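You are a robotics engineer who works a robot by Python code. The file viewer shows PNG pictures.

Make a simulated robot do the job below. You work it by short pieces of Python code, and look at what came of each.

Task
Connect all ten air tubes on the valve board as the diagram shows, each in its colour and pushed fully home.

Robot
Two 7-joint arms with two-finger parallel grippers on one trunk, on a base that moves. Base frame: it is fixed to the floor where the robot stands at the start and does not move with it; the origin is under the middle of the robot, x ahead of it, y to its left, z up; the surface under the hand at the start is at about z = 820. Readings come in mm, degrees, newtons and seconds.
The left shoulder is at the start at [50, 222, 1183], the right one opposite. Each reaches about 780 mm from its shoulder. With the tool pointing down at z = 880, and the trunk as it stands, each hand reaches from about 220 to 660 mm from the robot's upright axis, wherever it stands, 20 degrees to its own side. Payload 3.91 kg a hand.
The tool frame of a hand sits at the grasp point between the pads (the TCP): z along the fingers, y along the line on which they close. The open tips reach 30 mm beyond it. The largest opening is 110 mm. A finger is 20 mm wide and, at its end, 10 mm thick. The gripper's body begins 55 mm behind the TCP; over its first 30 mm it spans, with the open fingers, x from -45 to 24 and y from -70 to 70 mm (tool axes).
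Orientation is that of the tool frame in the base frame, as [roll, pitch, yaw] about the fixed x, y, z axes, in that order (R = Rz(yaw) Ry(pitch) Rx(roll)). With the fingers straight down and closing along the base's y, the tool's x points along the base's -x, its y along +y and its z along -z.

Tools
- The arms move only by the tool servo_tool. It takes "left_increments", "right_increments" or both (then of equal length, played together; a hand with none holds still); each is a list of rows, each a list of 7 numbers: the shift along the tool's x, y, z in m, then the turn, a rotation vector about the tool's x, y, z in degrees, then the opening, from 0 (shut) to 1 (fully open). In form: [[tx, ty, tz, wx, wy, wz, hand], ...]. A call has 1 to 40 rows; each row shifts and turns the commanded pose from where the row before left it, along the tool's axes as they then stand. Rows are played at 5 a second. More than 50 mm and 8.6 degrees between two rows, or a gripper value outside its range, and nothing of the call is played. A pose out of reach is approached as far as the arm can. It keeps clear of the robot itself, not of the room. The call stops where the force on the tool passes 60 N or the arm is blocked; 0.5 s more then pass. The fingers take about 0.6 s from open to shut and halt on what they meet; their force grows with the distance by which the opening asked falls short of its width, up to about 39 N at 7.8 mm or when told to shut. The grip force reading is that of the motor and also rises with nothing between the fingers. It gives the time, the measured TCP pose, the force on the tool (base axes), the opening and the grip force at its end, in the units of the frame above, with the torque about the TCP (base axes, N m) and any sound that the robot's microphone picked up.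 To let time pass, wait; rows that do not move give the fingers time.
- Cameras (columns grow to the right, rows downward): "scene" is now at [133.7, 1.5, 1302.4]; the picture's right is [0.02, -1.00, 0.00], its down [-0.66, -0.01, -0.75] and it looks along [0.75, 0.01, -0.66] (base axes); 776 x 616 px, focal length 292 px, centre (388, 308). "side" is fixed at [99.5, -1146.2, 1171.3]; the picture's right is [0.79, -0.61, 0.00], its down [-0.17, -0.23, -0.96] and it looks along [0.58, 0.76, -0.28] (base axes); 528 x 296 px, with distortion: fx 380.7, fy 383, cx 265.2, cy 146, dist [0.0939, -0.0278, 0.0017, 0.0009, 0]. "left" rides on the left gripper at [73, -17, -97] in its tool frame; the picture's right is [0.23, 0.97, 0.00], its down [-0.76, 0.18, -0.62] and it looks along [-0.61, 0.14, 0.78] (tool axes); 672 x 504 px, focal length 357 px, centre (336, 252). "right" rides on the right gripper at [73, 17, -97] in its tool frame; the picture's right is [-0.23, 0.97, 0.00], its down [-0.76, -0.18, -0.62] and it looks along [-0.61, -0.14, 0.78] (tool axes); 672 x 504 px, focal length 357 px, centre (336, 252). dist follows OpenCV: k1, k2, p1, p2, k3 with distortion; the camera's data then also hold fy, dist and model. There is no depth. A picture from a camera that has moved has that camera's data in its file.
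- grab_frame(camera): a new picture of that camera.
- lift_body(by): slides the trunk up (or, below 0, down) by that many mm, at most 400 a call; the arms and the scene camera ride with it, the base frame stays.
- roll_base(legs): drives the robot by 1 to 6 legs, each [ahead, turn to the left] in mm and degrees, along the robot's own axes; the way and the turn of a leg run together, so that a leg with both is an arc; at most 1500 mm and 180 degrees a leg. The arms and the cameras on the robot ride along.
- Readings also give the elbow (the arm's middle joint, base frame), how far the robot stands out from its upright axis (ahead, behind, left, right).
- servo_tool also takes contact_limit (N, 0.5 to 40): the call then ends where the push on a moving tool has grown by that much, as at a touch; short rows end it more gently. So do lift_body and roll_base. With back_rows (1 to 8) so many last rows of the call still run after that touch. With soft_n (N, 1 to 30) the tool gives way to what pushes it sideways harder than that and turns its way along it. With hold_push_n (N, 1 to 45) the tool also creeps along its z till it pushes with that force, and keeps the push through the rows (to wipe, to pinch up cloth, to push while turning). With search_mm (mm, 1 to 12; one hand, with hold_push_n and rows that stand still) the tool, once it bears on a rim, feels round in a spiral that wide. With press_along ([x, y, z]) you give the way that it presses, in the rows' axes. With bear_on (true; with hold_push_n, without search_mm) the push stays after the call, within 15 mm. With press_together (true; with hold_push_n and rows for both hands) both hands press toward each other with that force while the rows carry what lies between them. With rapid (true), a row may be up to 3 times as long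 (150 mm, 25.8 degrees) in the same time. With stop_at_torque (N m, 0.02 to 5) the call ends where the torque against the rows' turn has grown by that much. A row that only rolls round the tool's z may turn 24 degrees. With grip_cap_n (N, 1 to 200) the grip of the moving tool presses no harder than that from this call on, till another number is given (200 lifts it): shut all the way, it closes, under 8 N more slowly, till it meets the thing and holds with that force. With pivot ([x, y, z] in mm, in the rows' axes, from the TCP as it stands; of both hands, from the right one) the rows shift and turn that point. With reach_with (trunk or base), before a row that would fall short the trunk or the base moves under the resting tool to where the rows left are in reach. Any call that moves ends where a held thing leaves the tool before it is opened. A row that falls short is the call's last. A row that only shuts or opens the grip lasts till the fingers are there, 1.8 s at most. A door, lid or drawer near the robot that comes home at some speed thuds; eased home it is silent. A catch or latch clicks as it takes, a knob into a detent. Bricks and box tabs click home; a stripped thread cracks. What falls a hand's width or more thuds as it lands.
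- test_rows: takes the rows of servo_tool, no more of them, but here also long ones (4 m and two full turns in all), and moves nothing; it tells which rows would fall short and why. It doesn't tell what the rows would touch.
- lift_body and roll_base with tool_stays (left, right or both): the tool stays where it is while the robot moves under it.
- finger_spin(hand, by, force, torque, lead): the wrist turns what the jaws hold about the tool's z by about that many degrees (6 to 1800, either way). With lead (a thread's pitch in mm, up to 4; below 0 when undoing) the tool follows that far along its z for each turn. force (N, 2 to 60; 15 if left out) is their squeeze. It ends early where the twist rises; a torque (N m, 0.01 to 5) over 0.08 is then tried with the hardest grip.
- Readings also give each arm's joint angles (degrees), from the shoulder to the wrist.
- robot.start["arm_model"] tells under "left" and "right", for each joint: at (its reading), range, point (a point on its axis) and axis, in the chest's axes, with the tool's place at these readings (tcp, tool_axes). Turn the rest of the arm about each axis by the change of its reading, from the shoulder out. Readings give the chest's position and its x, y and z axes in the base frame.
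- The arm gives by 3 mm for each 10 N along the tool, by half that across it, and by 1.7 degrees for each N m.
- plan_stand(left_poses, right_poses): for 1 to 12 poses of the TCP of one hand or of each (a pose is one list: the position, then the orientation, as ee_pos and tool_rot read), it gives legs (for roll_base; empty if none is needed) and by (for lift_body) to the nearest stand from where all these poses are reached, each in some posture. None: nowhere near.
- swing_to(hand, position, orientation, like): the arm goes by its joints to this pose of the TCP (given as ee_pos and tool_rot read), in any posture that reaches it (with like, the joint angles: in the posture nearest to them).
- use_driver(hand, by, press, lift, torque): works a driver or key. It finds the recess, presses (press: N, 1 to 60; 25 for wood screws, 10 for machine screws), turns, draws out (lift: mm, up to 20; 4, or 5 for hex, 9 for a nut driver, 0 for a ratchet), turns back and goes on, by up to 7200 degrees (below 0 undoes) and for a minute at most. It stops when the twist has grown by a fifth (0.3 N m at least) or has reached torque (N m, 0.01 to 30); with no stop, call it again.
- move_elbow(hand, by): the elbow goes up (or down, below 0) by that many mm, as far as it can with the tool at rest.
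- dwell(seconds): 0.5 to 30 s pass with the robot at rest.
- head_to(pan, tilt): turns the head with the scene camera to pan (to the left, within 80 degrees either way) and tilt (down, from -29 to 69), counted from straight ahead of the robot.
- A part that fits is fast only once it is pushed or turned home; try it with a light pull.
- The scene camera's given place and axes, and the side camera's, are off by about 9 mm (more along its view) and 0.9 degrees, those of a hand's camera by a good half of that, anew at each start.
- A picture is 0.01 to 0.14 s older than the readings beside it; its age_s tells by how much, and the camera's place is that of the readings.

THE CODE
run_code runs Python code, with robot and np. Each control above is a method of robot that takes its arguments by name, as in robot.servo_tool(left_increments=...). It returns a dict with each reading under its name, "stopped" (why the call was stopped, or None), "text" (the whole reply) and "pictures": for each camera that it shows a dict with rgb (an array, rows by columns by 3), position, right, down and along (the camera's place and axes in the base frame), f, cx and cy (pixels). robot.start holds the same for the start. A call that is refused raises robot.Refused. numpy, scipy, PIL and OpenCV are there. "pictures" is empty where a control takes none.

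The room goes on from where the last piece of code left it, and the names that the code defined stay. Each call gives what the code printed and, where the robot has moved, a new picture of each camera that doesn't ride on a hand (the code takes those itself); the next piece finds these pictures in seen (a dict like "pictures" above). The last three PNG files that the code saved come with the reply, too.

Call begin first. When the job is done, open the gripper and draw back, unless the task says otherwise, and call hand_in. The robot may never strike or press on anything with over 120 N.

Request:
begin()

```text
The code runs in /workdir/runs/start0.
time: 0.0
left_ee_pos: [333.4, 228.1, 1157.0]
left_tool_rot: [-180.0, -0.1, -179.9]
left_contact_force: [0.0, 0.5, 0.4]
left_moment: [0.0, -0.02, -0.01]
left_gripper_width: 110.1
left_grip_force: 0.0
left_joint angles: [-18.0, 133.5, 38.3, 120.0, 131.9, -80.4, 48.0]
left_elbow: [130.9, 430.8, 1379.5]
right_ee_pos: [393.0, -91.6, 1150.7]
right_tool_rot: [180.0, 0.0, 179.9]
right_contact_force: [0.2, 1.0, 0.2]
right_moment: [0.0, -0.01, 0.0]
right_gripper_width: 110.0
right_grip_force: 0.1
right_joint angles: [126.5, 29.6, -104.5, 102.0, -58.5, 88.4, -112.1]
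right_elbow: [267.2, -354.2, 1340.7]
trunk travel left (down, up): [-425.0, 57.0]
robot x, y, heading: [-0.4, -3.2, 0.0]
stands out: [438.0, 293.0, 503.0, 416.0]
chest position: [0.6, -0.2, 1182.7]
chest axes: [[1.0, 0.0, 0.0], [0.0, 1.0, 0.0], [0.0, 0.0, 1.0]]
head pan, tilt: [0.9, 41.3]
at 0 s; pictures: scene, side
```

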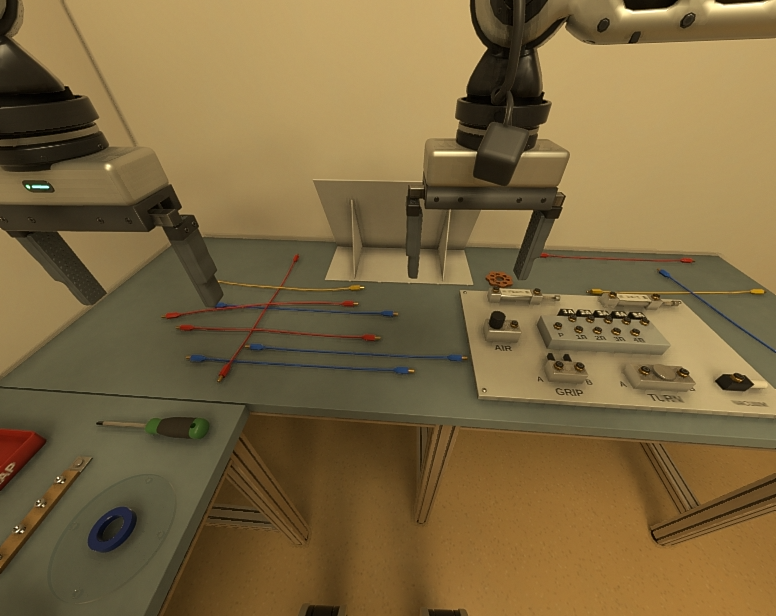

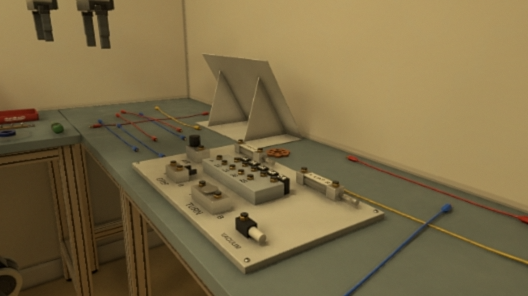

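```python
from PIL import Image
import json
print({k:(v if k not in('pictures','text') else '') for k,v in robot.start.items()})
def save(p,name,scale=1,crop=None):
    im=Image.fromarray(p['rgb'] if isinstance(p,dict) else p)
    if crop: im=im.crop(crop)
    if scale!=1: im=im.resize((int(im.width*scale),int(im.height*scale)),Image.LANCZOS)
    im.save(name)
r=robot.grab_frame(camera='left'); print(r['text']); L=r['pictures']['left']
r=robot.grab_frame(camera='right'); print(r['text']); R=r['pictures']['right']
print({k:v for k,v in R.items() if k!='rgb'})
save(L,'l.png',1.5);save(R,'r.png',1.5)
save(robot.start['pictures']['scene'],'s.png',3,(440,230,776,440))
```

```text
{'stopped': None, 'text': '', 'time': 0.0, 'left_ee_pos': [333.4, 228.1, 1157.0], 'left_tool_rot': [-180.0, -0.1, -179.9], 'left_contact_force': [0.0, 0.5, 0.4], 'left_moment': [0.0, -0.02, -0.01], 'left_gripper_width': 110.1, 'left_grip_force': 0.0, 'left_joint angles': [-18.0, 133.5, 38.3, 120.0, 131.9, -80.4, 48.0], 'left_elbow': [130.9, 430.8, 1379.5], 'right_ee_pos': [393.0, -91.6, 1150.7], 'right_tool_rot': [180.0, 0.0, 179.9], 'right_contact_force': [0.2, 1.0, 0.2], 'right_moment': [0.0, -0.01, 0.0], 'right_gripper_width': 110.0, 'right_grip_force': 0.1, 'right_joint angles': [126.5, 29.6, -104.5, 102.0, -58.5, 88.4, -112.1], 'right_elbow': [267.2, -354.2, 1340.7], 'trunk travel left (down, up)': [-425.0, 57.0], 'robot x, y, heading': [-0.4, -3.2, 0.0], 'stands out': [438.0, 293.0, 503.0, 416.0], 'chest position': [0.6, -0.2, 1182.7], 'chest axes': [[1.0, 0.0, 0.0], [0.0, 1.0, 0.0], [0.0, 0.0, 1.0]], 'head pan, tilt': [0.9, 41.3], 'pictures': '', 'arm_model': {'left': {'at': [-17.95, 133.48, 38.26, 120.02, 131.94, -80.36, 48.01], 'range': [[-66.0, 170.0], [-23.0, 147.0], [-147.0, 147.0], [2.0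, 144.0], [-164.0, 164.0], [-115.0, 115.0], [-172.0, 172.0]], 'point': [[50.0, 157.8, 0.0], [50.0, 222.2, 0.0], [68.9, 287.0, 58.4], [130.8, 429.7, 198.5], [204.2, 370.5, 196.3], [333.6, 227.2, 163.6], [333.7, 227.2, 108.6]], 'axis': [[0.0, -1.0, 0.0], [0.9513, 0.0, -0.3082], [-0.2121, -0.7257, -0.6545], [0.4134, 0.5403, -0.7329], [-0.6606, 0.7319, 0.1669], [-0.7424, -0.6699, -0.0007], [-0.0009, -0.0001, 1.0]], 'slides': [False, False, False, False, False, False, False], 'tcp': [333.8, 227.2, -26.4], 'tool_axes': [[-1.0, -0.0012, -0.0009], [-0.0012, 1.0, 0.0001], [0.0009, 0.0001, -1.0]]}, 'right': {'at': [126.49, 29.59, -104.54, 102.0, -58.49, 88.43, -112.06], 'range': [[-66.0, 170.0], [-23.0, 147.0], [-147.0, 147.0], [2.0, 144.0], [-164.0, 164.0], [-115.0, 115.0], [-172.0, 172.0]], 'point': [[50.0, -157.8, 0.0], [50.0, -222.2, 0.0], [112.4, -266.3, 46.2], [268.7, -352.4, 155.5], [319.3, -273.2, 163.5], [393.1, -91.9, 158.2], [393.1, -91.8, 103.2]], 'axis': [[0.0, -1.0, 0.0], [0.5947, 0.0, -0.804], [0.6991, -0.4939, 0.5171], [-0.4759, 0.2183, 0.852], [0.3766, 0.926, -0.0269], [-0.9263, 0.3768, -0.0005], [0.0006, 0.0002, -1.0]], 'slides': [False, False, False, False, False, False, False], 'tcp': [393.2, -91.8, -31.8], 'tool_axes': [[-1.0, 0.0013, -0.0006], [0.0013, 1.0, 0.0002], [0.0006, 0.0002, -1.0]]}}}
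taken
taken
{'position': array([ 318.8,  -73.7, 1248.7]), 'right': array([2.276e-01, 9.737e-01, 7.000e-04]), 'down': array([ 0.7614, -0.1784,  0.6232]), 'along': array([ 0.607 , -0.1413, -0.782 ]), 'f': 356.7, 'cx': 336.0, 'cy': 252.0, 'age_s': 0.048}
at 0 s; pictures: l.png, r.png, s.png
```

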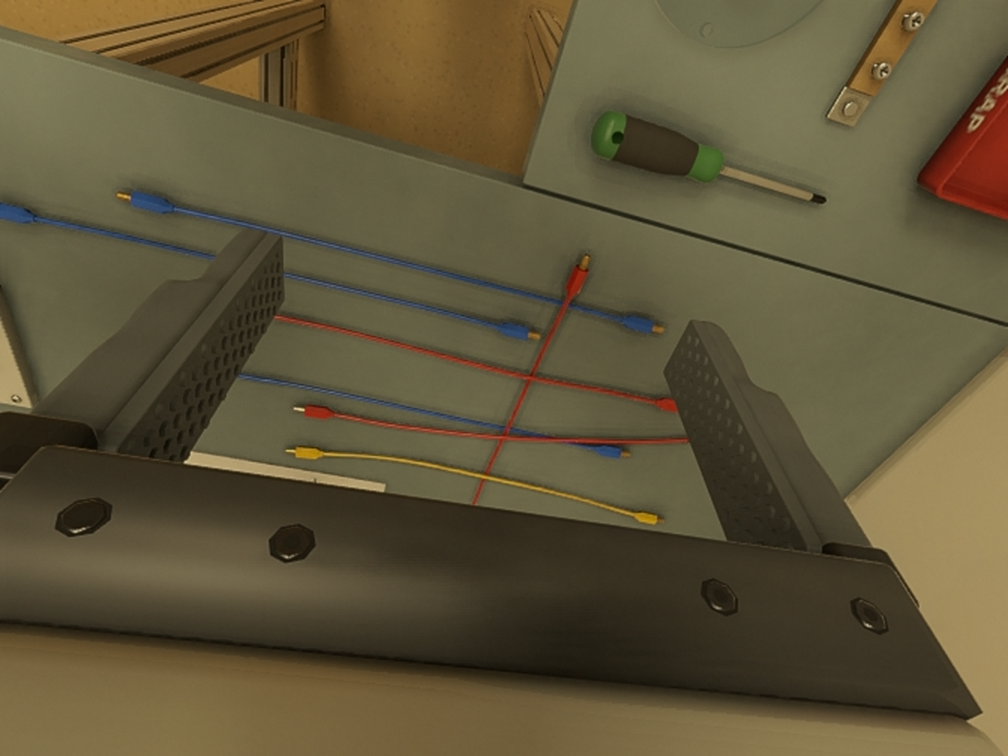

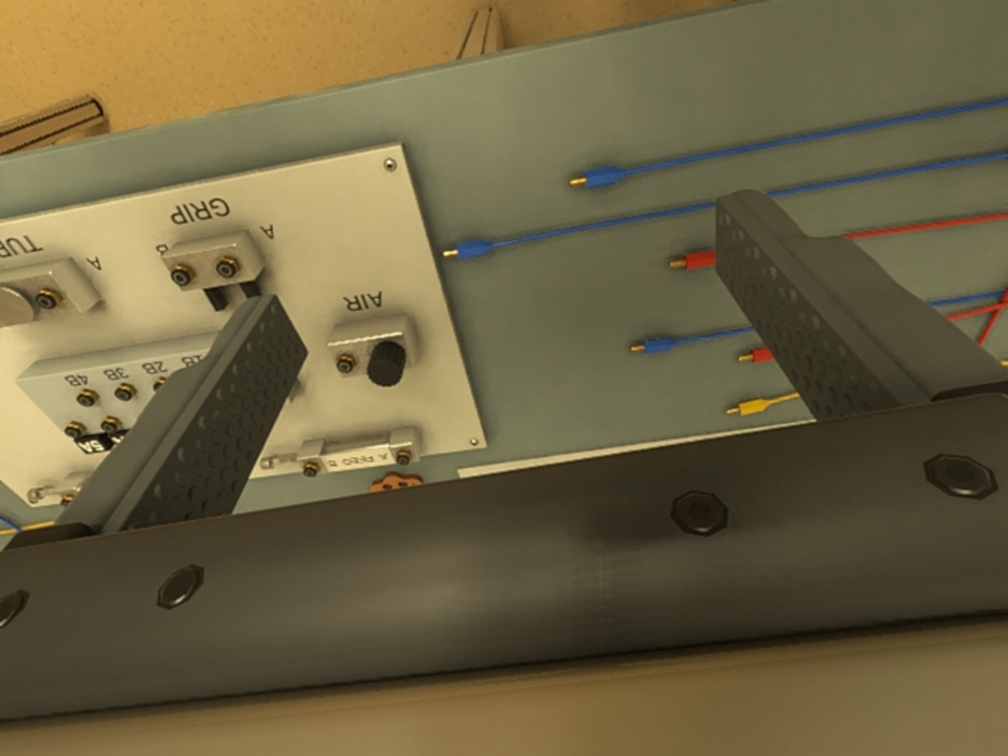

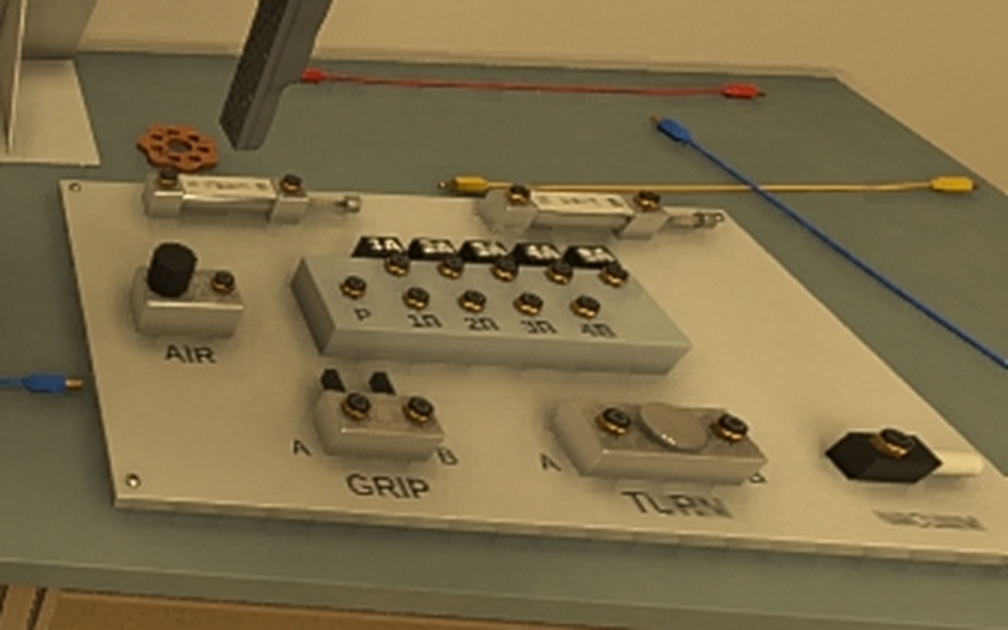

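```python
from scipy.spatial.transform import Rotation as Rot
import cv2, time
np.set_printoptions(precision=1,suppress=True,linewidth=150)
def ray(p,u,v):
    d=np.array(p['along'])+np.array(p['right'])*(u-p['cx'])/p['f']+np.array(p['down'])*(v-p['cy'])/p['f']
    return np.array(p['position'],float),d/np.linalg.norm(d)
def bp(p,u,v,z=820):
    o,d=ray(p,u,v); return o+d*(z-o[2])/d[2]
def proj(p,X):
    d=np.array(X,float)-p['position']; z=d@p['along']
    return np.array([p['cx']+p['f']*(d@p['right'])/z,p['cy']+p['f']*(d@p['down'])/z]).T
S=robot.start['pictures']['scene']
for n,(u,v) in dict(standFL=(326,278),standFR=(472,284),standBL=(338,247),standBR=(467,250),boardFL=(478,398),boardBL=(460,290),boardBR=(680,300),tabBL=(182,236),tabBR=(718,255),tabF=(400,420),tabFR=(775,443),corner=(247,405),
  t1a=(188,358),t1b=(414,371),t2a=(248,347),t2b=(467,358),t3a=(176,328),t3b=(381,339),t4b=(398,314),t5a=(162,316),t5b=(359,304),t6b=(366,288),t7a=(220,382),t7b=(297,254),r8a=(540,255),r8b=(694,261),y9a=(586,292),y9b=(765,292),b10=(659,270)).items():
    print(n,bp(S,u,v))
print({k:v for k,v in robot.start['pictures']['side'].items() if k!='rgb'})
save(robot.start['pictures']['side'],'side.png',3)
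save(S,'s.png',3,(140,160,490,420))
```

```text
standFL [808.2 188.4 820. ]
standFR [ 786.5 -219.9  820. ]
standBL [983.  179.7 820. ]
standBR [ 970.6 -240.4  820. ]
boardFL [ 432.4 -160.4  820. ]
boardBL [ 758.9 -182.2  820. ]
boardBR [ 726.  -743.5  820. ]
tabBL [1050.   733.6  820. ]
tabBR [  952.6 -1026.6   820. ]
tabF [387.1 -15.3 820. ]
tabFR [ 357.4 -629.8  820. ]
corner [411.2 262.3 820. ]
t1a [516.8 426.9 820. ]
t1b [491.4 -44.9 820. ]
t2a [549.  312.6 820. ]
t2b [ 526.4 -157.6  820. ]
t3a [603.9 501.7 820. ]
t3b [577.2  24.4 820. ]
t4b [660.5 -14.3 820. ]
t5a [643.9 558.7 820. ]
t5b [696.5  84.5 820. ]
t6b [763.5  71.6 820. ]
t7a [459.2 333.3 820. ]
t7b [936.9 303.3 820. ]
r8a [ 943.4 -465.   820. ]
r8b [ 915.8 -923.8  820. ]
y9a [ 755.7 -517.1  820. ]
y9b [ 763.5 -995.   820. ]
b10 [ 864.5 -783.1  820. ]
{'position': array([   99.5, -1146.2,  1171.3]), 'right': array([ 0.8, -0.6,  0. ]), 'down': array([-0.2, -0.2, -1. ]), 'along': array([ 0.6,  0.8, -0.3]), 'f': 380.7, 'cx': 265.2, 'cy': 146.0, 'fy': 383.0, 'dist': array([ 0.1, -0. ,  0. ,  0. ,  0. ]), 'model': 'radial', 'age_s': 0.08}
at 0 s; pictures: side.png, s.png
```

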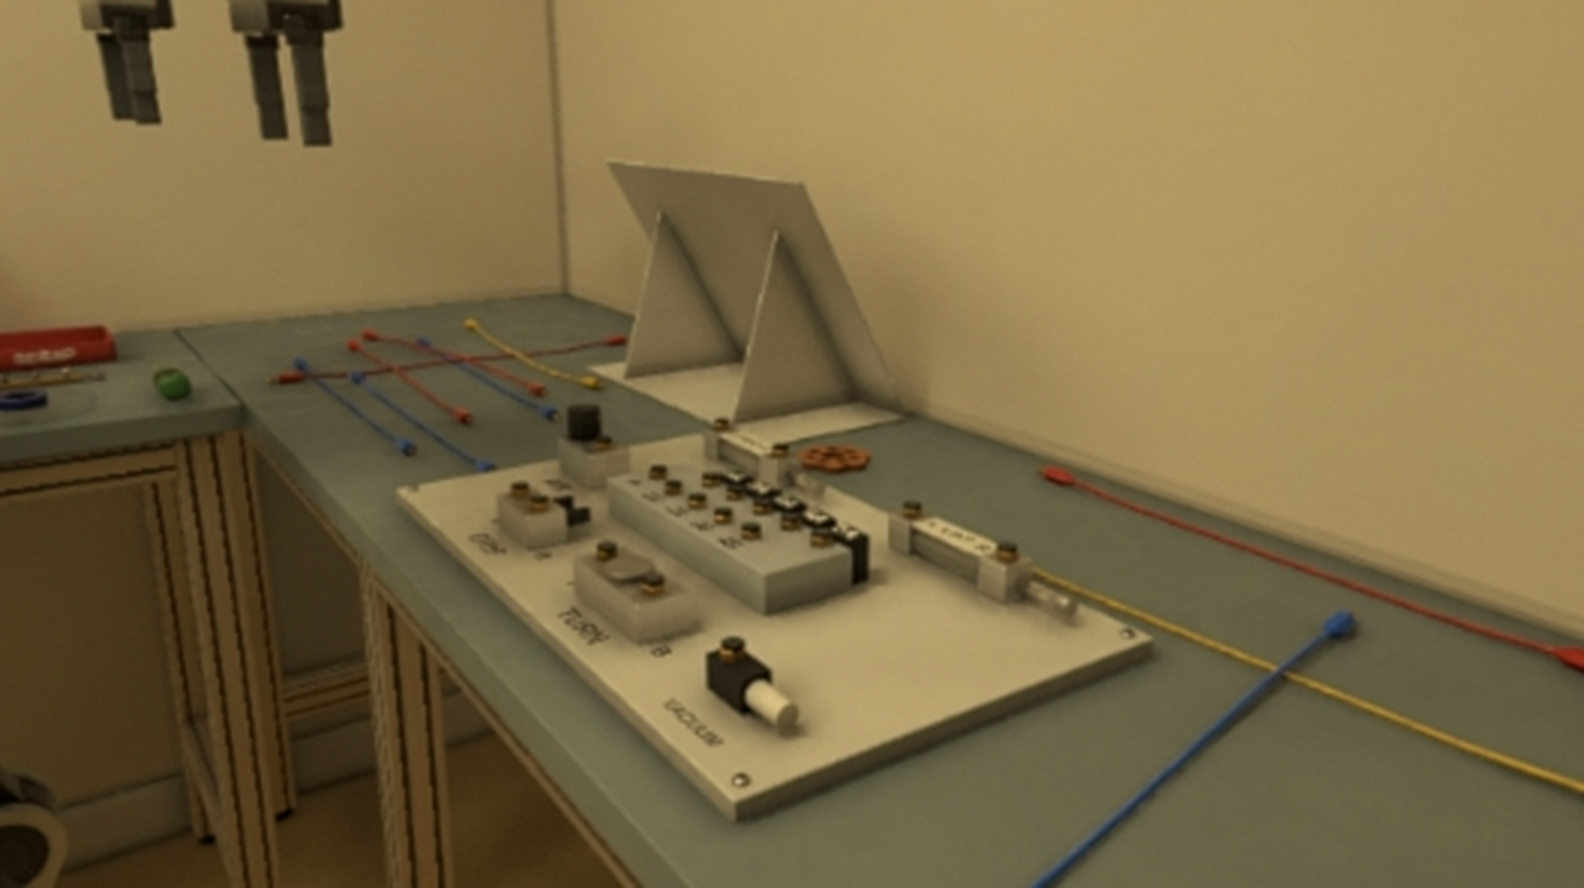

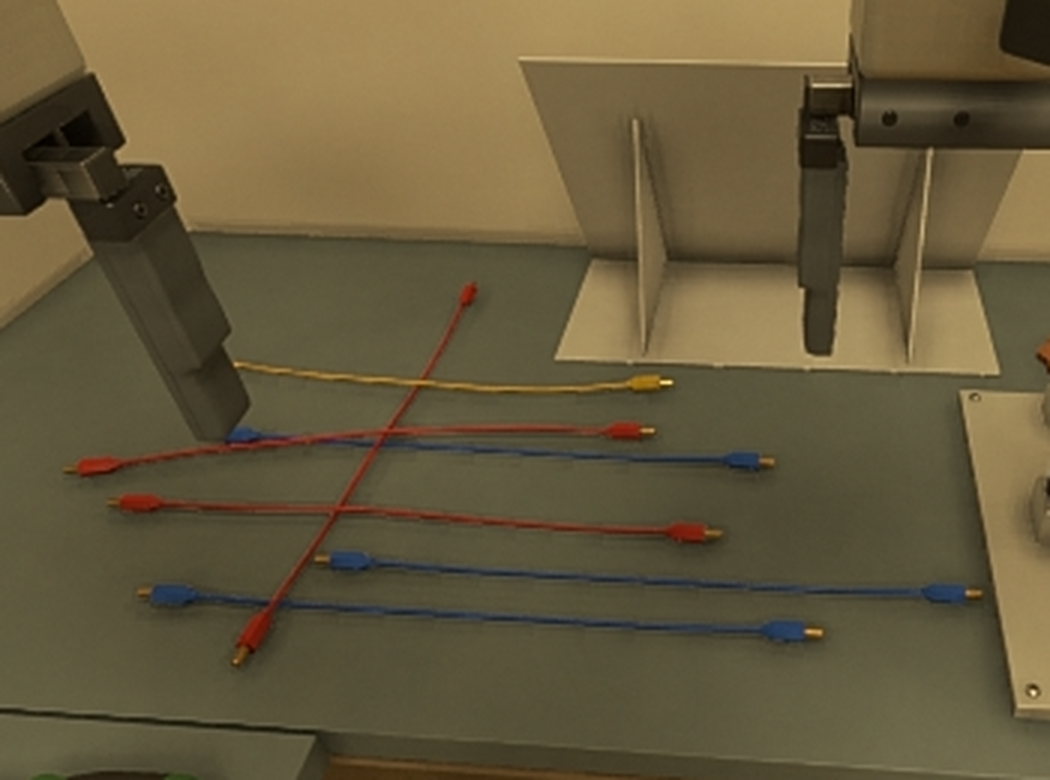

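```python
V={}
for n,(pa,ti) in dict(a=(-50,40),b=(0,69),c=(55,55)).items():
    r=robot.head_to(pan=pa,tilt=ti)
    V[n]=robot.grab_frame(camera='scene')['pictures']['scene']
    save(V[n],n+'.png',1.4)
print(r['text'])
r=robot.head_to(pan=-70,tilt=60)
```

```text
time: 4.8
left_ee_pos: [333.4, 228.1, 1157.0]
left_tool_rot: [-180.0, 0.0, -179.9]
left_contact_force: [0.7, -0.8, -0.2]
left_moment: [0.02, -0.04, -0.01]
left_gripper_width: 110.1
left_grip_force: 0.1
left_joint angles: [-18.0, 133.5, 38.3, 120.0, 131.9, -80.4, 48.0]
left_elbow: [130.9, 430.8, 1379.5]
right_ee_pos: [393.0, -91.6, 1150.7]
right_tool_rot: [180.0, 0.0, 179.9]
right_contact_force: [0.2, -0.1, 0.2]
right_moment: [0.02, 0.0, 0.01]
right_gripper_width: 110.0
right_grip_force: 0.1
right_joint angles: [126.5, 29.6, -104.5, 102.0, -58.5, 88.4, -112.1]
right_elbow: [267.2, -354.2, 1340.7]
trunk travel left (down, up): [-425.0, 57.0]
robot x, y, heading: [-0.4, -3.2, 0.0]
stands out: [438.0, 293.0, 503.0, 416.0]
chest position: [0.6, -0.2, 1182.7]
chest axes: [[1.0, 0.0, 0.0], [0.0, 1.0, 0.0], [0.0, 0.0, 1.0]]
head pan, tilt: [55.1, 55.0]
at 7 s; pictures: scene, side, a.png, b.png, c.png
```

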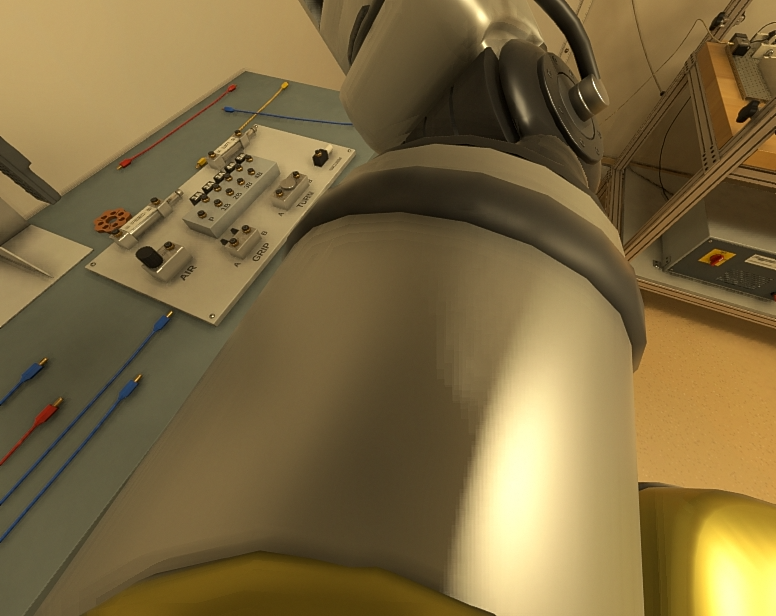

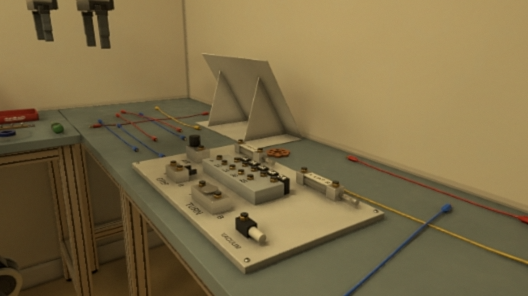

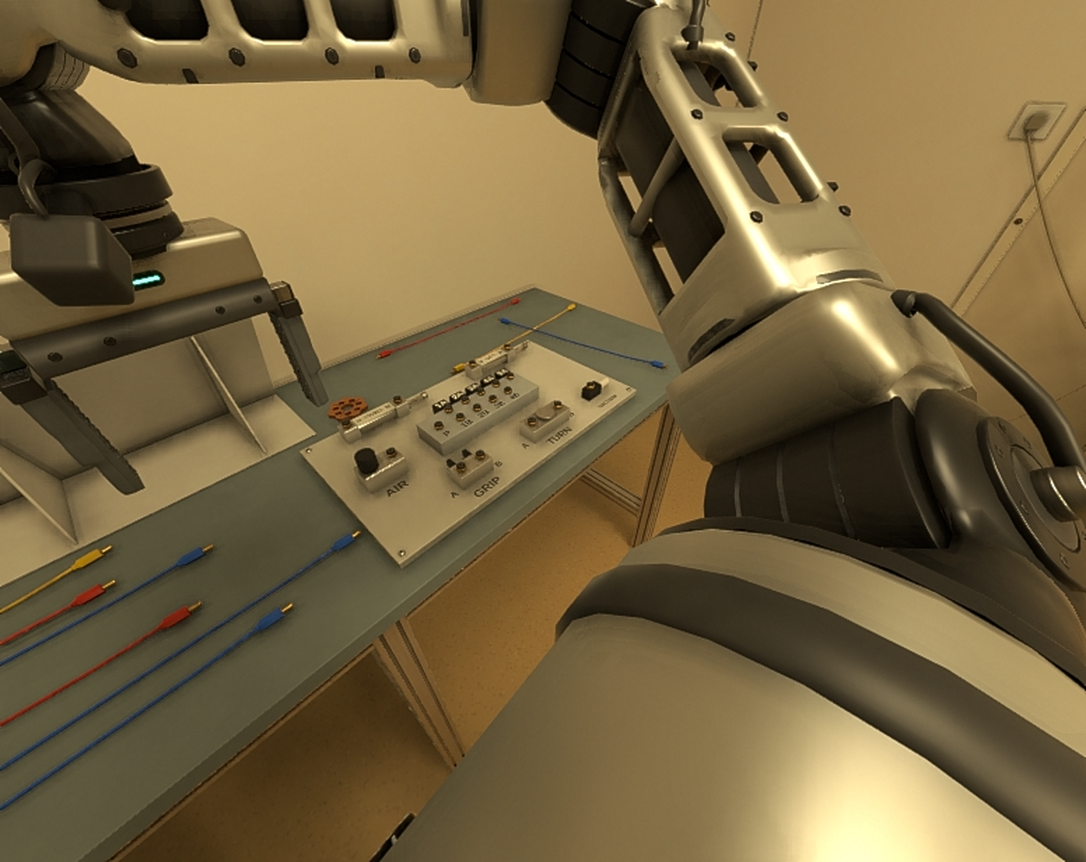

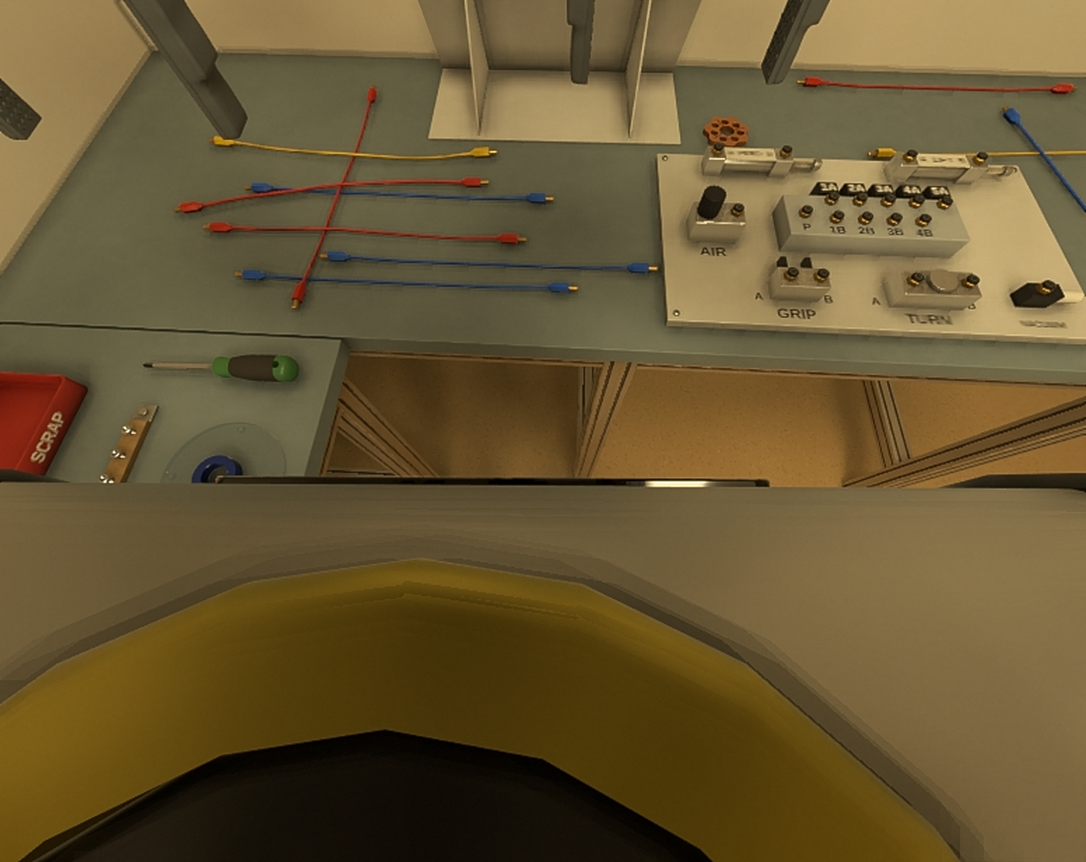

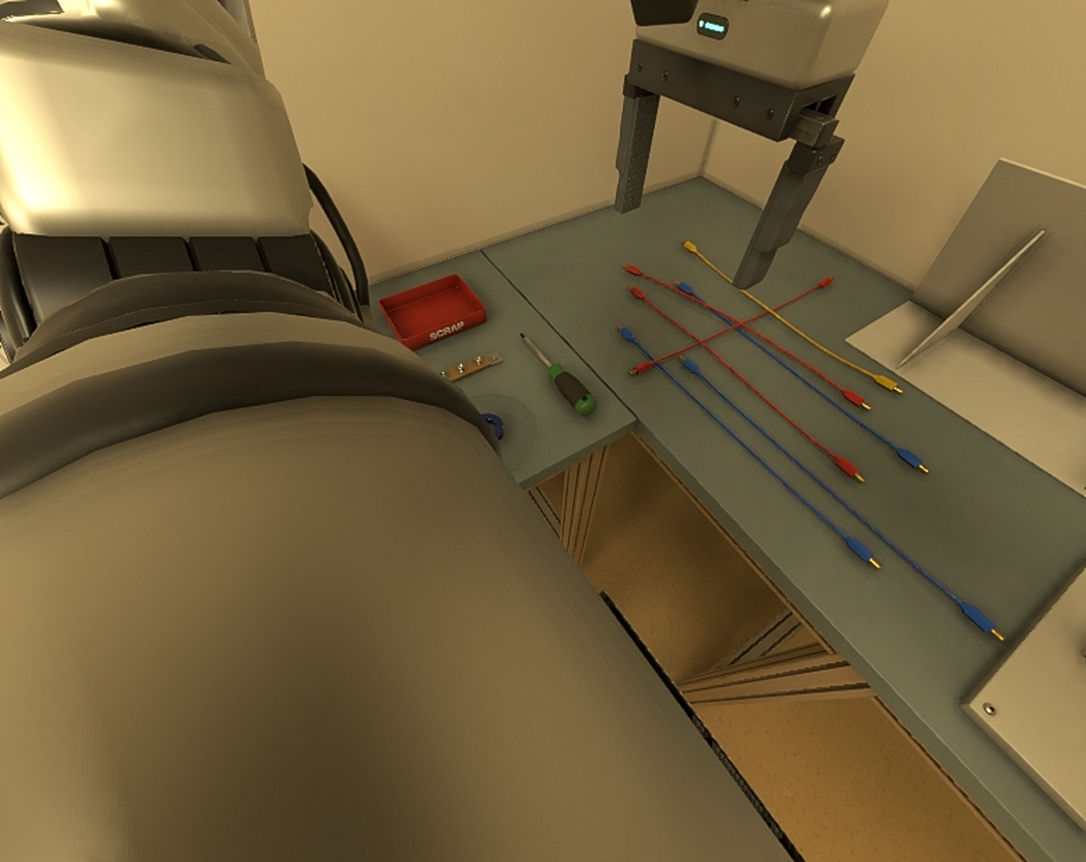

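```python
last=r
def rpy2R(a): return Rot.from_euler('xyz',a,degrees=True).as_matrix()
def R2rpy(R): return Rot.from_matrix(R).as_euler('xyz',degrees=True)
def upd(r):
    global last
    last=r; return r
def pose(h): return np.array(last[h+'_ee_pos'],float),rpy2R(last[h+'_tool_rot'])
GR={'left':1.0,'right':1.0}
def mkrows(p0,R0,p1,R1,g,step=40,astep=8,n=None):
    p1=np.array(p1,float)
    w=Rot.from_matrix(R0.T@R1).as_rotvec()
    if n is None: n=max(1,int(np.ceil(np.linalg.norm(p1-p0)/step)),int(np.ceil(np.degrees(np.linalg.norm(w))/astep)))
    rows=[];R=R0.copy();d=(p1-p0)/n;dR=Rot.from_rotvec(w/n).as_matrix()
    for i in range(n):
        rows.append([*map(float,R.T@d/1000),*map(float,np.degrees(w/n)),float(g)]);R=R@dR
    return rows
def brief(h,r=None):
    r=r or last
    print(h,'t',r['time'],'pos',r[h+'_ee_pos'],'rot',r[h+'_tool_rot'],'F',r[h+'_contact_force'],'w',r[h+'_gripper_width'],'gf',r[h+'_grip_force'],'STOP:'+str(r['stopped']) if r['stopped'] else '')
def play(h,rows,**kw):
    for i in range(0,len(rows),40):
        r=upd(robot.servo_tool(**{h+'_increments':rows[i:i+40]},**kw))
        if r['stopped']: break
    return r
def move(h,p=None,R=None,g=None,step=40,astep=8,q=False,**kw):
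    p0,R0=pose(h)
    if p is None:p=p0
    if R is None:R=R0
    if g is not None: GR[h]=g
    r=play(h,mkrows(p0,R0,p,R,GR[h],step,astep),**kw)
    if not q or r['stopped']: brief(h)
    return r
def Rz(a): return Rot.from_euler('z',a,degrees=True).as_matrix()
def Ry(a): return Rot.from_euler('y',a,degrees=True).as_matrix()
def Rx(a): return Rot.from_euler('x',a,degrees=True).as_matrix()
RD=np.diag([-1.,1,-1])
def cam(c):
    r=robot.grab_frame(camera=c); p=r['pictures'][c]
    if c in('left','right'): p['tp'],p['tR']=pose(c)
    return p
def saver(p,name,scale=1.5,crop=None):
    im=Image.fromarray(p['rgb'])
    if crop: im=im.crop(crop)
    im=im.rotate(180)
    im.resize((int(im.width*scale),int(im.height*scale)),Image.LANCZOS).save(name)
upd(robot.head_to(pan=0,tilt=42))
r=move('right',[470,-90,950],RD@Ry(-15)); print(r['text'])
A1=cam('right'); saver(A1,'a.png',2)
r=move('right',[560,-330,1050],RD@Ry(20))
A2=cam('right'); saver(A2,'b.png',2)
```

```text
right t 10.7 pos [469.8, -90.3, 950.8] rot [-179.7, 15.2, -179.8] F [0.3, 0.1, -0.2] w 110.0 gf 0.0 
time: 10.7
left_ee_pos: [333.4, 228.2, 1157.0]
left_tool_rot: [-180.0, 0.0, -179.9]
left_contact_force: [0.0, 0.2, 0.0]
left_moment: [0.02, 0.02, -0.02]
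left_gripper_width: 110.1
left_grip_force: 0.0
left_joint angles: [-18.0, 133.4, 38.2, 120.2, 131.8, -80.2, 48.1]
left_elbow: [131.8, 428.8, 1382.3]
right_ee_pos: [469.8, -90.3, 950.8]
right_tool_rot: [-179.7, 15.2, -179.8]
right_contact_force: [0.3, 0.1, -0.2]
right_moment: [-0.02, -0.02, 0.02]
right_gripper_width: 110.0
right_grip_force: 0.0
right_joint angles: [107.2, 24.5, -121.3, 102.8, -95.2, 60.0, -101.0]
right_elbow: [318.2, -331.2, 1257.4]
right joints allow a turn about the tool's z of: [270.0, -70.0]
trunk travel left (down, up): [-425.0, 57.0]
robot x, y, heading: [-0.4, -3.2, 0.0]
stands out: [498.0, 293.0, 503.0, 397.0]
chest position: [-0.7, 0.9, 1183.7]
chest axes: [[1.0, 0.0, 0.0001], [0.0, 1.0, -0.0001], [-0.0001, 0.0001, 1.0]]
head pan, tilt: [0.0, 42.0]
right t 12.9 pos [555.1, -316.6, 1043.3] rot [179.6, -18.0, -179.8] F [-0.2, 0.4, -0.1] w 110.0 gf 0.0
at 13 s; pictures: scene, side, a.png, b.png
```

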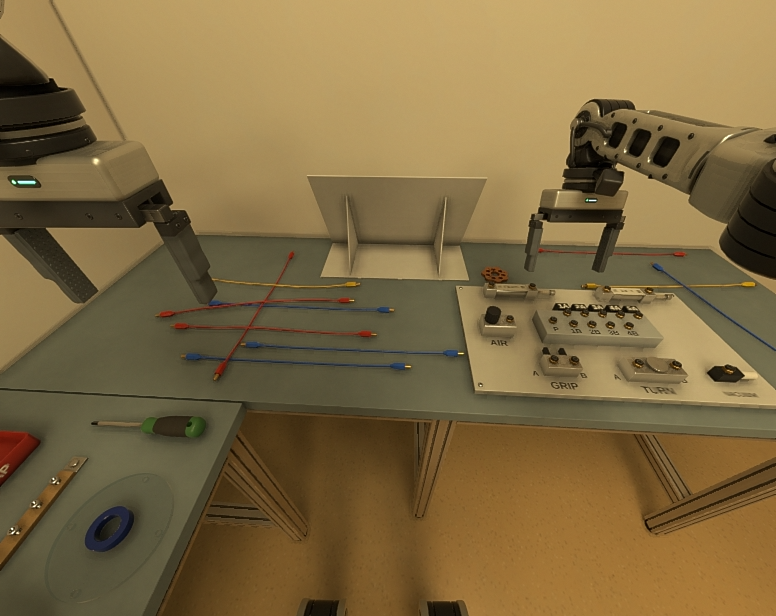

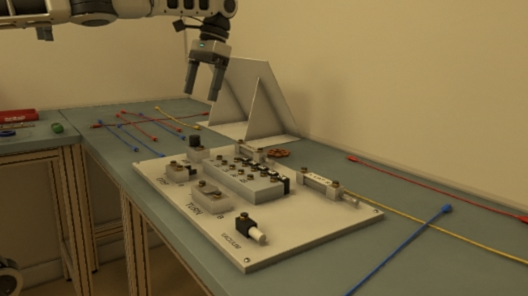

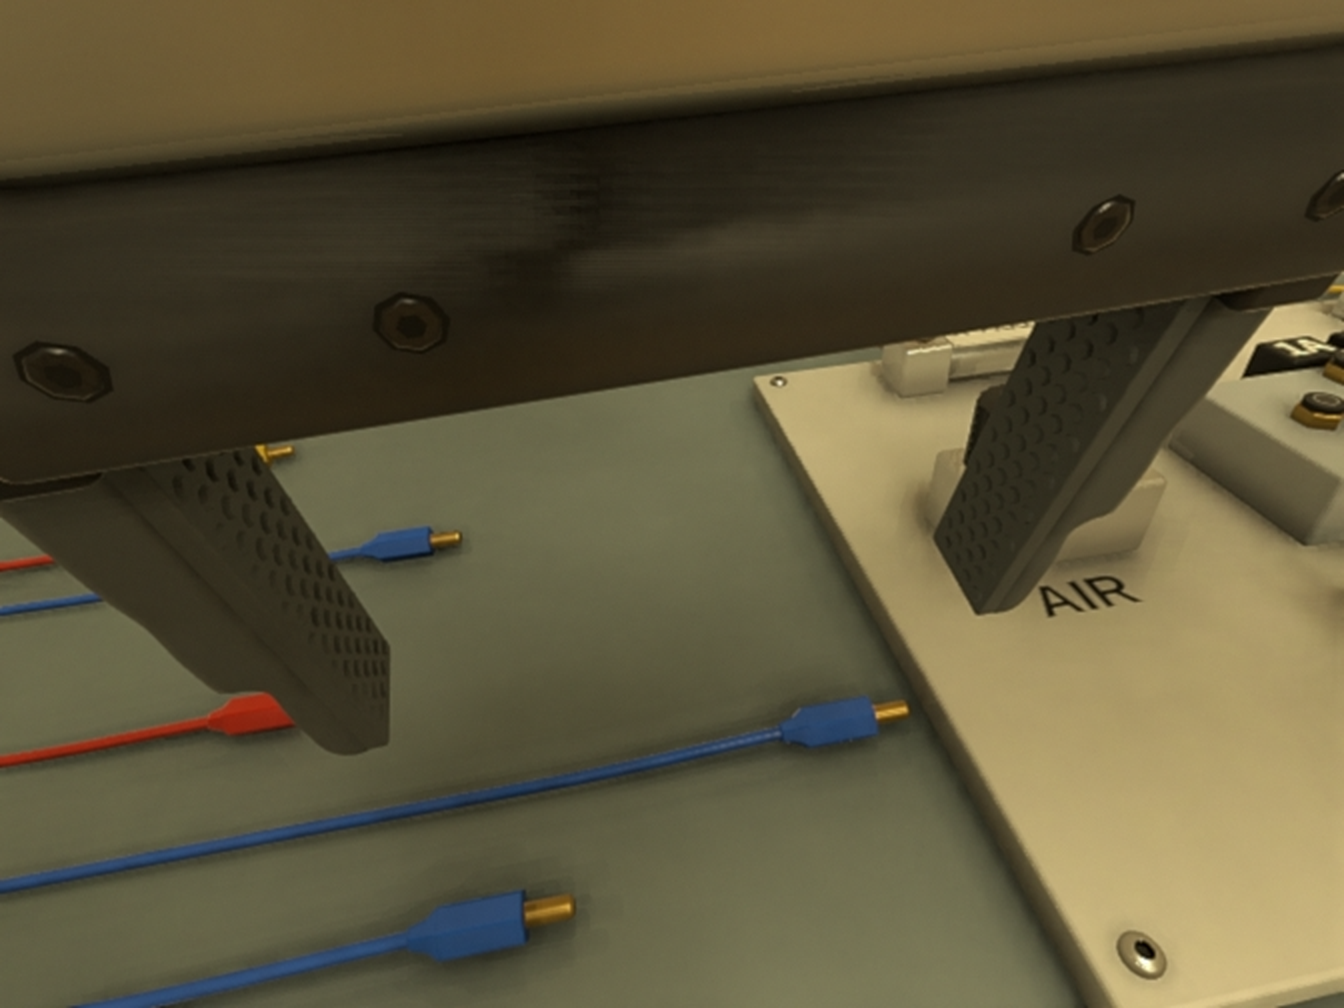

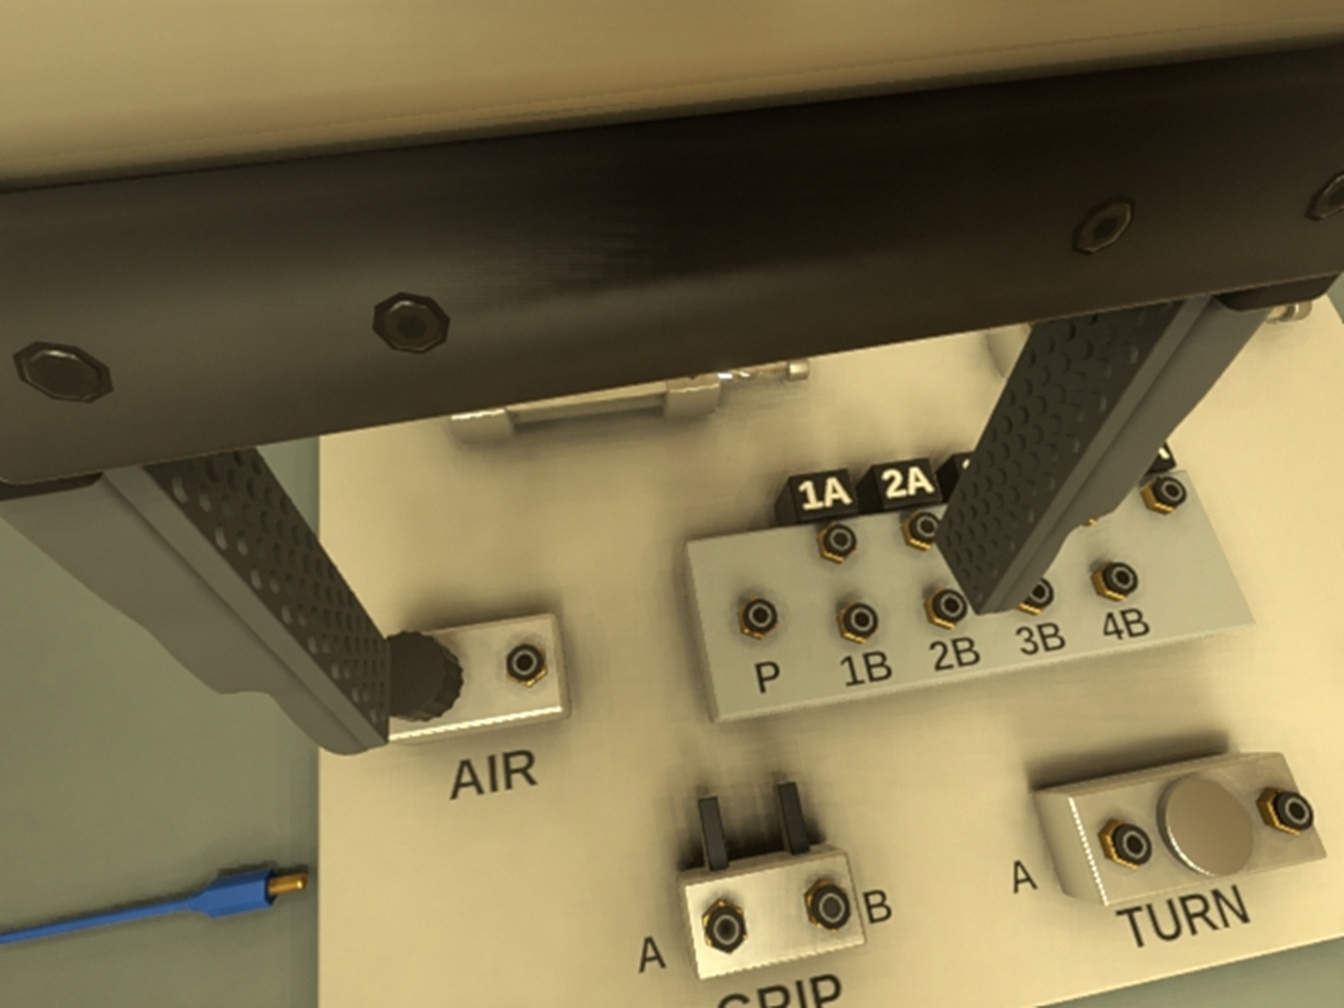

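```python
print(last['text'])
r=move('right',[450,-330,1100],RD)
print(r['text'][-500:])
rows=mkrows(*pose('left'),[330,150,1050],RD@Ry(55),1)
print(robot.test_rows(left_increments=rows)['text'])
```

```text
time: 12.9
left_ee_pos: [333.7, 228.0, 1157.4]
left_tool_rot: [-180.0, 0.0, 180.0]
left_contact_force: [-0.1, -0.6, -0.3]
left_moment: [-0.02, -0.01, 0.02]
left_gripper_width: 110.1
left_grip_force: 0.0
left_joint angles: [-17.9, 133.5, 38.3, 120.0, 132.0, -80.4, 48.0]
left_elbow: [131.0, 425.9, 1381.5]
right_ee_pos: [555.1, -316.6, 1043.3]
right_tool_rot: [179.6, -18.0, -179.8]
right_contact_force: [-0.2, 0.4, -0.1]
right_moment: [-0.04, -0.02, 0.01]
right_gripper_width: 110.0
right_grip_force: 0.0
right_joint angles: [98.3, 25.2, -104.9, 32.7, -73.9, 108.1, -173.1]
right_elbow: [324.9, -328.3, 1218.5]
right hand out of reach, approached as far as the arm can: row 7 (row 7: joint 7 at its end (1 is at the shoulder); short by 17.0 mm and 2.0 degrees)
right joints allow a turn about the tool's z of: [350.0, 0.0]
trunk travel left (down, up): [-425.0, 57.0]
robot x, y, heading: [-0.4, -3.2, 0.0]
stands out: [660.0, 293.0, 503.0, 393.0]
chest position: [1.4, 0.2, 1183.0]
chest axes: [[1.0, 0.0, -0.0002], [0.0, 1.0, -0.0001], [0.0002, 0.0001, 1.0]]
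head pan, tilt: [0.0, 42.0]
right t 14.2 pos [449.2, -328.3, 1101.1] rot [-179.6, 0.0, 179.8] F [0.1, -0.1, 1.0] w 110.0 gf 0.0 
3, 0.03, 0.02]
right_gripper_width: 110.0
right_grip_force: 0.0
right_joint angles: [107.8, 60.8, -94.4, 94.9, -80.6, 100.4, -145.1]
right_elbow: [205.7, -469.7, 1233.2]
right joints allow a turn about the tool's z of: [320.0, -20.0]
trunk travel left (down, up): [-425.0, 57.0]
robot x, y, heading: [-0.4, -3.2, 0.0]
stands out: [497.0, 293.0, 503.0, 535.0]
chest position: [0.2, -0.2, 1186.2]
chest axes: [[1.0, 0.0001, -0.0001], [-0.0001, 1.0, 0.0], [0.0001, 0.0, 1.0]]
head pan, tilt: [0.0, 42.0]
left hand would fall short: row 7 (row 7: joint 1, 2 at its end (1 is at the shoulder); short by 20.0 mm and 8.0 degrees; another posture of the arm reaches the last pose; with reach_with the robot looks for a place from which the rows are in reach)
at 14 s; pictures: scene, side
```

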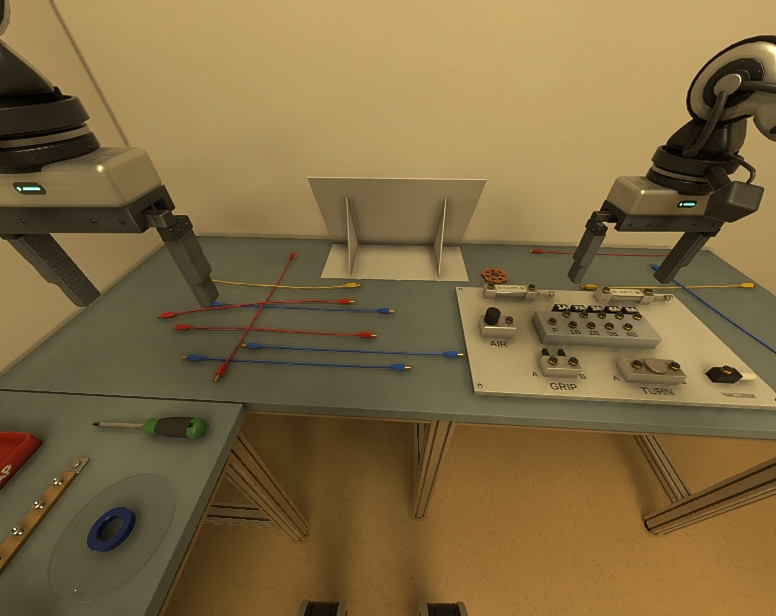

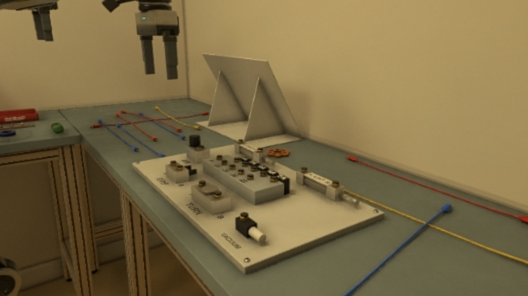

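```python
from scipy.optimize import least_squares
AM=robot.start['arm_model']
def _rot(a,t):
    K=np.array([[0,-a[2],a[1]],[a[2],0,-a[0]],[-a[1],a[0],0]]);return np.eye(3)+np.sin(t)*K+(1-np.cos(t))*K@K
MD={h:dict(at=np.array(AM[h]['at']),rg=np.array(AM[h]['range']),pt=np.array(AM[h]['point']),ax=np.array(AM[h]['axis'])/np.linalg.norm(AM[h]['axis'],axis=1)[:,None],tcp=np.array(AM[h]['tcp']),R=Rot.from_matrix(np.array(AM[h]['tool_axes']).T).as_matrix()) for h in AM}
def fkc(h,q):
    m=MD[h];R=np.eye(3);t=np.zeros(3);P=[];A=[]
    dq=np.radians(np.array(q)-m['at'])
    for i in range(7):
        P.append(R@m['pt'][i]+t);A.append(R@m['ax'][i])
        Ri=_rot(m['ax'][i],dq[i]); t=t+R@(m['pt'][i]-Ri@m['pt'][i]);R=R@Ri
    return R@m['tcp']+t,R@m['R'],np.array(P),np.array(A)
def chest(): return np.array(last['chest position'],float),np.array(last['chest axes']).T
def fk(h,q,ch=None):
    c,C=ch or chest();p,R,P,A=fkc(h,q);return c+C@p,C@R,c+P@C.T
def ik1(h,p,R,q0,ch=None,it=60,marg=4):
    c,C=ch or chest();pt=C.T@(np.array(p)-c);Rt=C.T@R;m=MD[h];lo=m['rg'][:,0]+marg;hi=m['rg'][:,1]-marg
    q=np.clip(np.array(q0,float),lo,hi);mid=(lo+hi)/2;hw=(hi-lo)/2
    for k in range(it):
        pp,RR,P,A=fkc(h,q)
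        e=np.r_[(pt-pp)/300,Rot.from_matrix(Rt@RR.T).as_rotvec()]
        if np.linalg.norm(e)<1e-3 and k>3:break
        J=np.r_[np.cross(A,pp-P).T/300,A.T]
        w=np.ones(7)
        for _ in range(2):
            Jw=J*w;Ji=Jw.T@np.linalg.inv(Jw@Jw.T+1e-3*np.eye(6));dq=w*(Ji@e)
            blk=((q<=lo+1e-6)&(dq<0))|((q>=hi-1e-6)&(dq>0))
            if not blk.any():break
            w[blk]=0
        if k<it*0.6:
            g=-0.1*((q-mid)/hw)**5;dq=dq+w*(g-Ji@(Jw@g))
        dq=np.degrees(dq);s=np.abs(dq).max()
        if s>20:dq*=20/s
        q=np.clip(q+dq,lo,hi)
    return q,np.linalg.norm(e)
def jm(h,q): m=MD[h];return np.minimum(q-m['rg'][:,0],m['rg'][:,1]-q)
rng=np.random.default_rng(0)
def iks(h,p,R,ch=None,n=12,q0=None):
    out=[];m=MD[h]
    for k in range(n):
        s=q0 if(k==0 and q0 is not None) else rng.uniform(m['rg'][:,0],m['rg'][:,1])
        q,e=ik1(h,p,R,s,ch)
        if e<3e-3 and not any(np.abs(q-o).max()<25 for o in out): out.append(q)
    return sorted(out,key=lambda q:-jm(h,q).min())
def qn(h): return np.array(last[h+'_joint angles'])
for h in('left','right'):
    p,R,P=fk(h,qn(h));print(p,R2rpy(R),pose(h)[0]);print(P)
t=time.time()
for q in iks('left',[330,150,1050],RD@Ry(55)): print(q,jm('left',q).min(),fk('left',q)[2][3])
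print(time.time()-t)
```

```text
[ 334.   227.  1156.3] [-179.9    0.  -179.9] [ 333.4  228.2 1157. ]
[[  50.2  157.6 1186.2]
 [  50.2  222.  1186.2]
 [  69.3  286.9 1244.4]
 [ 131.8  429.9 1384. ]
 [ 205.1  370.6 1380.8]
 [ 333.9  227.2 1346.3]
 [ 334.   227.1 1291.3]]
[ 449.6 -328.8 1099.4] [-179.8    0.1  179.7] [ 449.2 -328.3 1101.1]
[[  50.2 -158.  1186.2]
 [  50.2 -222.4 1186.2]
 [  91.7 -300.3 1199.5]
 [ 205.5 -472.5 1234.4]
 [ 290.8 -437.5 1254.2]
 [ 449.3 -328.  1289.4]
 [ 449.4 -328.2 1234.4]]
[ 113.1   26.4 -129.4   90.1  -26.5  101.7 -135. ] 13.258091507095799 [ 306.7  340.7 1281.5]
[  96.    33.9 -103.6   90.1  -38.9  111.  -120.1] 4.0 [ 307.3  371.6 1208.2]
0.26419544219970703
at 14 s; pictures: none, as the robot has not moved
```

```python
def swing(h,p,R,like=None):
    kw={} if like is None else dict(like=[float(x) for x in like])
    r=upd(robot.swing_to(hand=h,position=[float(x) for x in p],orientation=[float(x) for x in R2rpy(R)],**kw));brief(h);print(qn(h));return r
move('right',[450,-330,1050],RD@Rz(90)@Ry(0))
print(qn('right'))
Rr=RD@Rz(180)
for q in iks('right',[430,-250,1050],Rr): print(q,jm('right',q).min(),fk('right',q)[2][3])
move('right',[430,-250,1050],Rr)
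B1=cam('right'); save(B1,'a.png',2)
print(last['text'][-800:])
```

```text
right t 17.1 pos [449.2, -329.8, 1048.3] rot [-179.9, -0.4, 89.6] F [-0.1, -0.3, -0.1] w 110.0 gf 0.1 
[ 106.4   62.1 -101.4   97.   -81.8   92.   -55.4]
[ 125.1   51.  -124.8  105.8  -70.9   78.7   46.3] 22.201136393226022 [ 220.3 -442.2 1289.8]
[ -40.2  139.7   32.9  105.8  122.4  -65.  -140.6] 7.283335551847301 [ 214.  -405.6 1351.9]
[  75.3   52.4  -60.2  105.8   86.  -109.7 -129.6] 5.280657104011254 [ 241.5 -446.5 1144.1]
[-38.6 141.7  30.  105.8 -55.2  63.   37.9] 5.275304615570121 [ 213.2 -397.9 1360.6]
right t 19.9 pos [431.0, -248.2, 1049.2] rot [179.9, -0.3, 0.4] F [0.0, 0.2, 0.2] w 110.0 gf 0.0 
2]
left_moment: [-0.01, 0.03, 0.02]
left_gripper_width: 110.1
left_grip_force: 0.0
left_joint angles: [-17.8, 133.5, 38.3, 119.9, 132.1, -80.5, 47.9]
left_elbow: [130.0, 429.0, 1380.5]
right_ee_pos: [431.0, -248.2, 1049.2]
right_tool_rot: [179.9, -0.3, 0.4]
right_contact_force: [0.0, 0.2, 0.2]
right_moment: [-0.01, 0.01, 0.01]
right_gripper_width: 110.0
right_grip_force: 0.0
right_joint angles: [110.1, 54.9, -104.7, 105.9, -78.8, 88.6, 49.0]
right_elbow: [228.6, -452.8, 1242.6]
right joints allow a turn about the tool's z of: [120.0, -220.0]
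trunk travel left (down, up): [-425.0, 57.0]
robot x, y, heading: [-0.4, -3.2, 0.0]
stands out: [531.0, 293.0, 503.0, 522.0]
chest position: [0.0, -0.6, 1181.5]
chest axes: [[1.0, 0.0, 0.0], [0.0, 1.0, 0.0], [0.0, 0.0, 1.0]]
head pan, tilt: [0.0, 42.0]
at 20 s; pictures: scene, side, a.png
```

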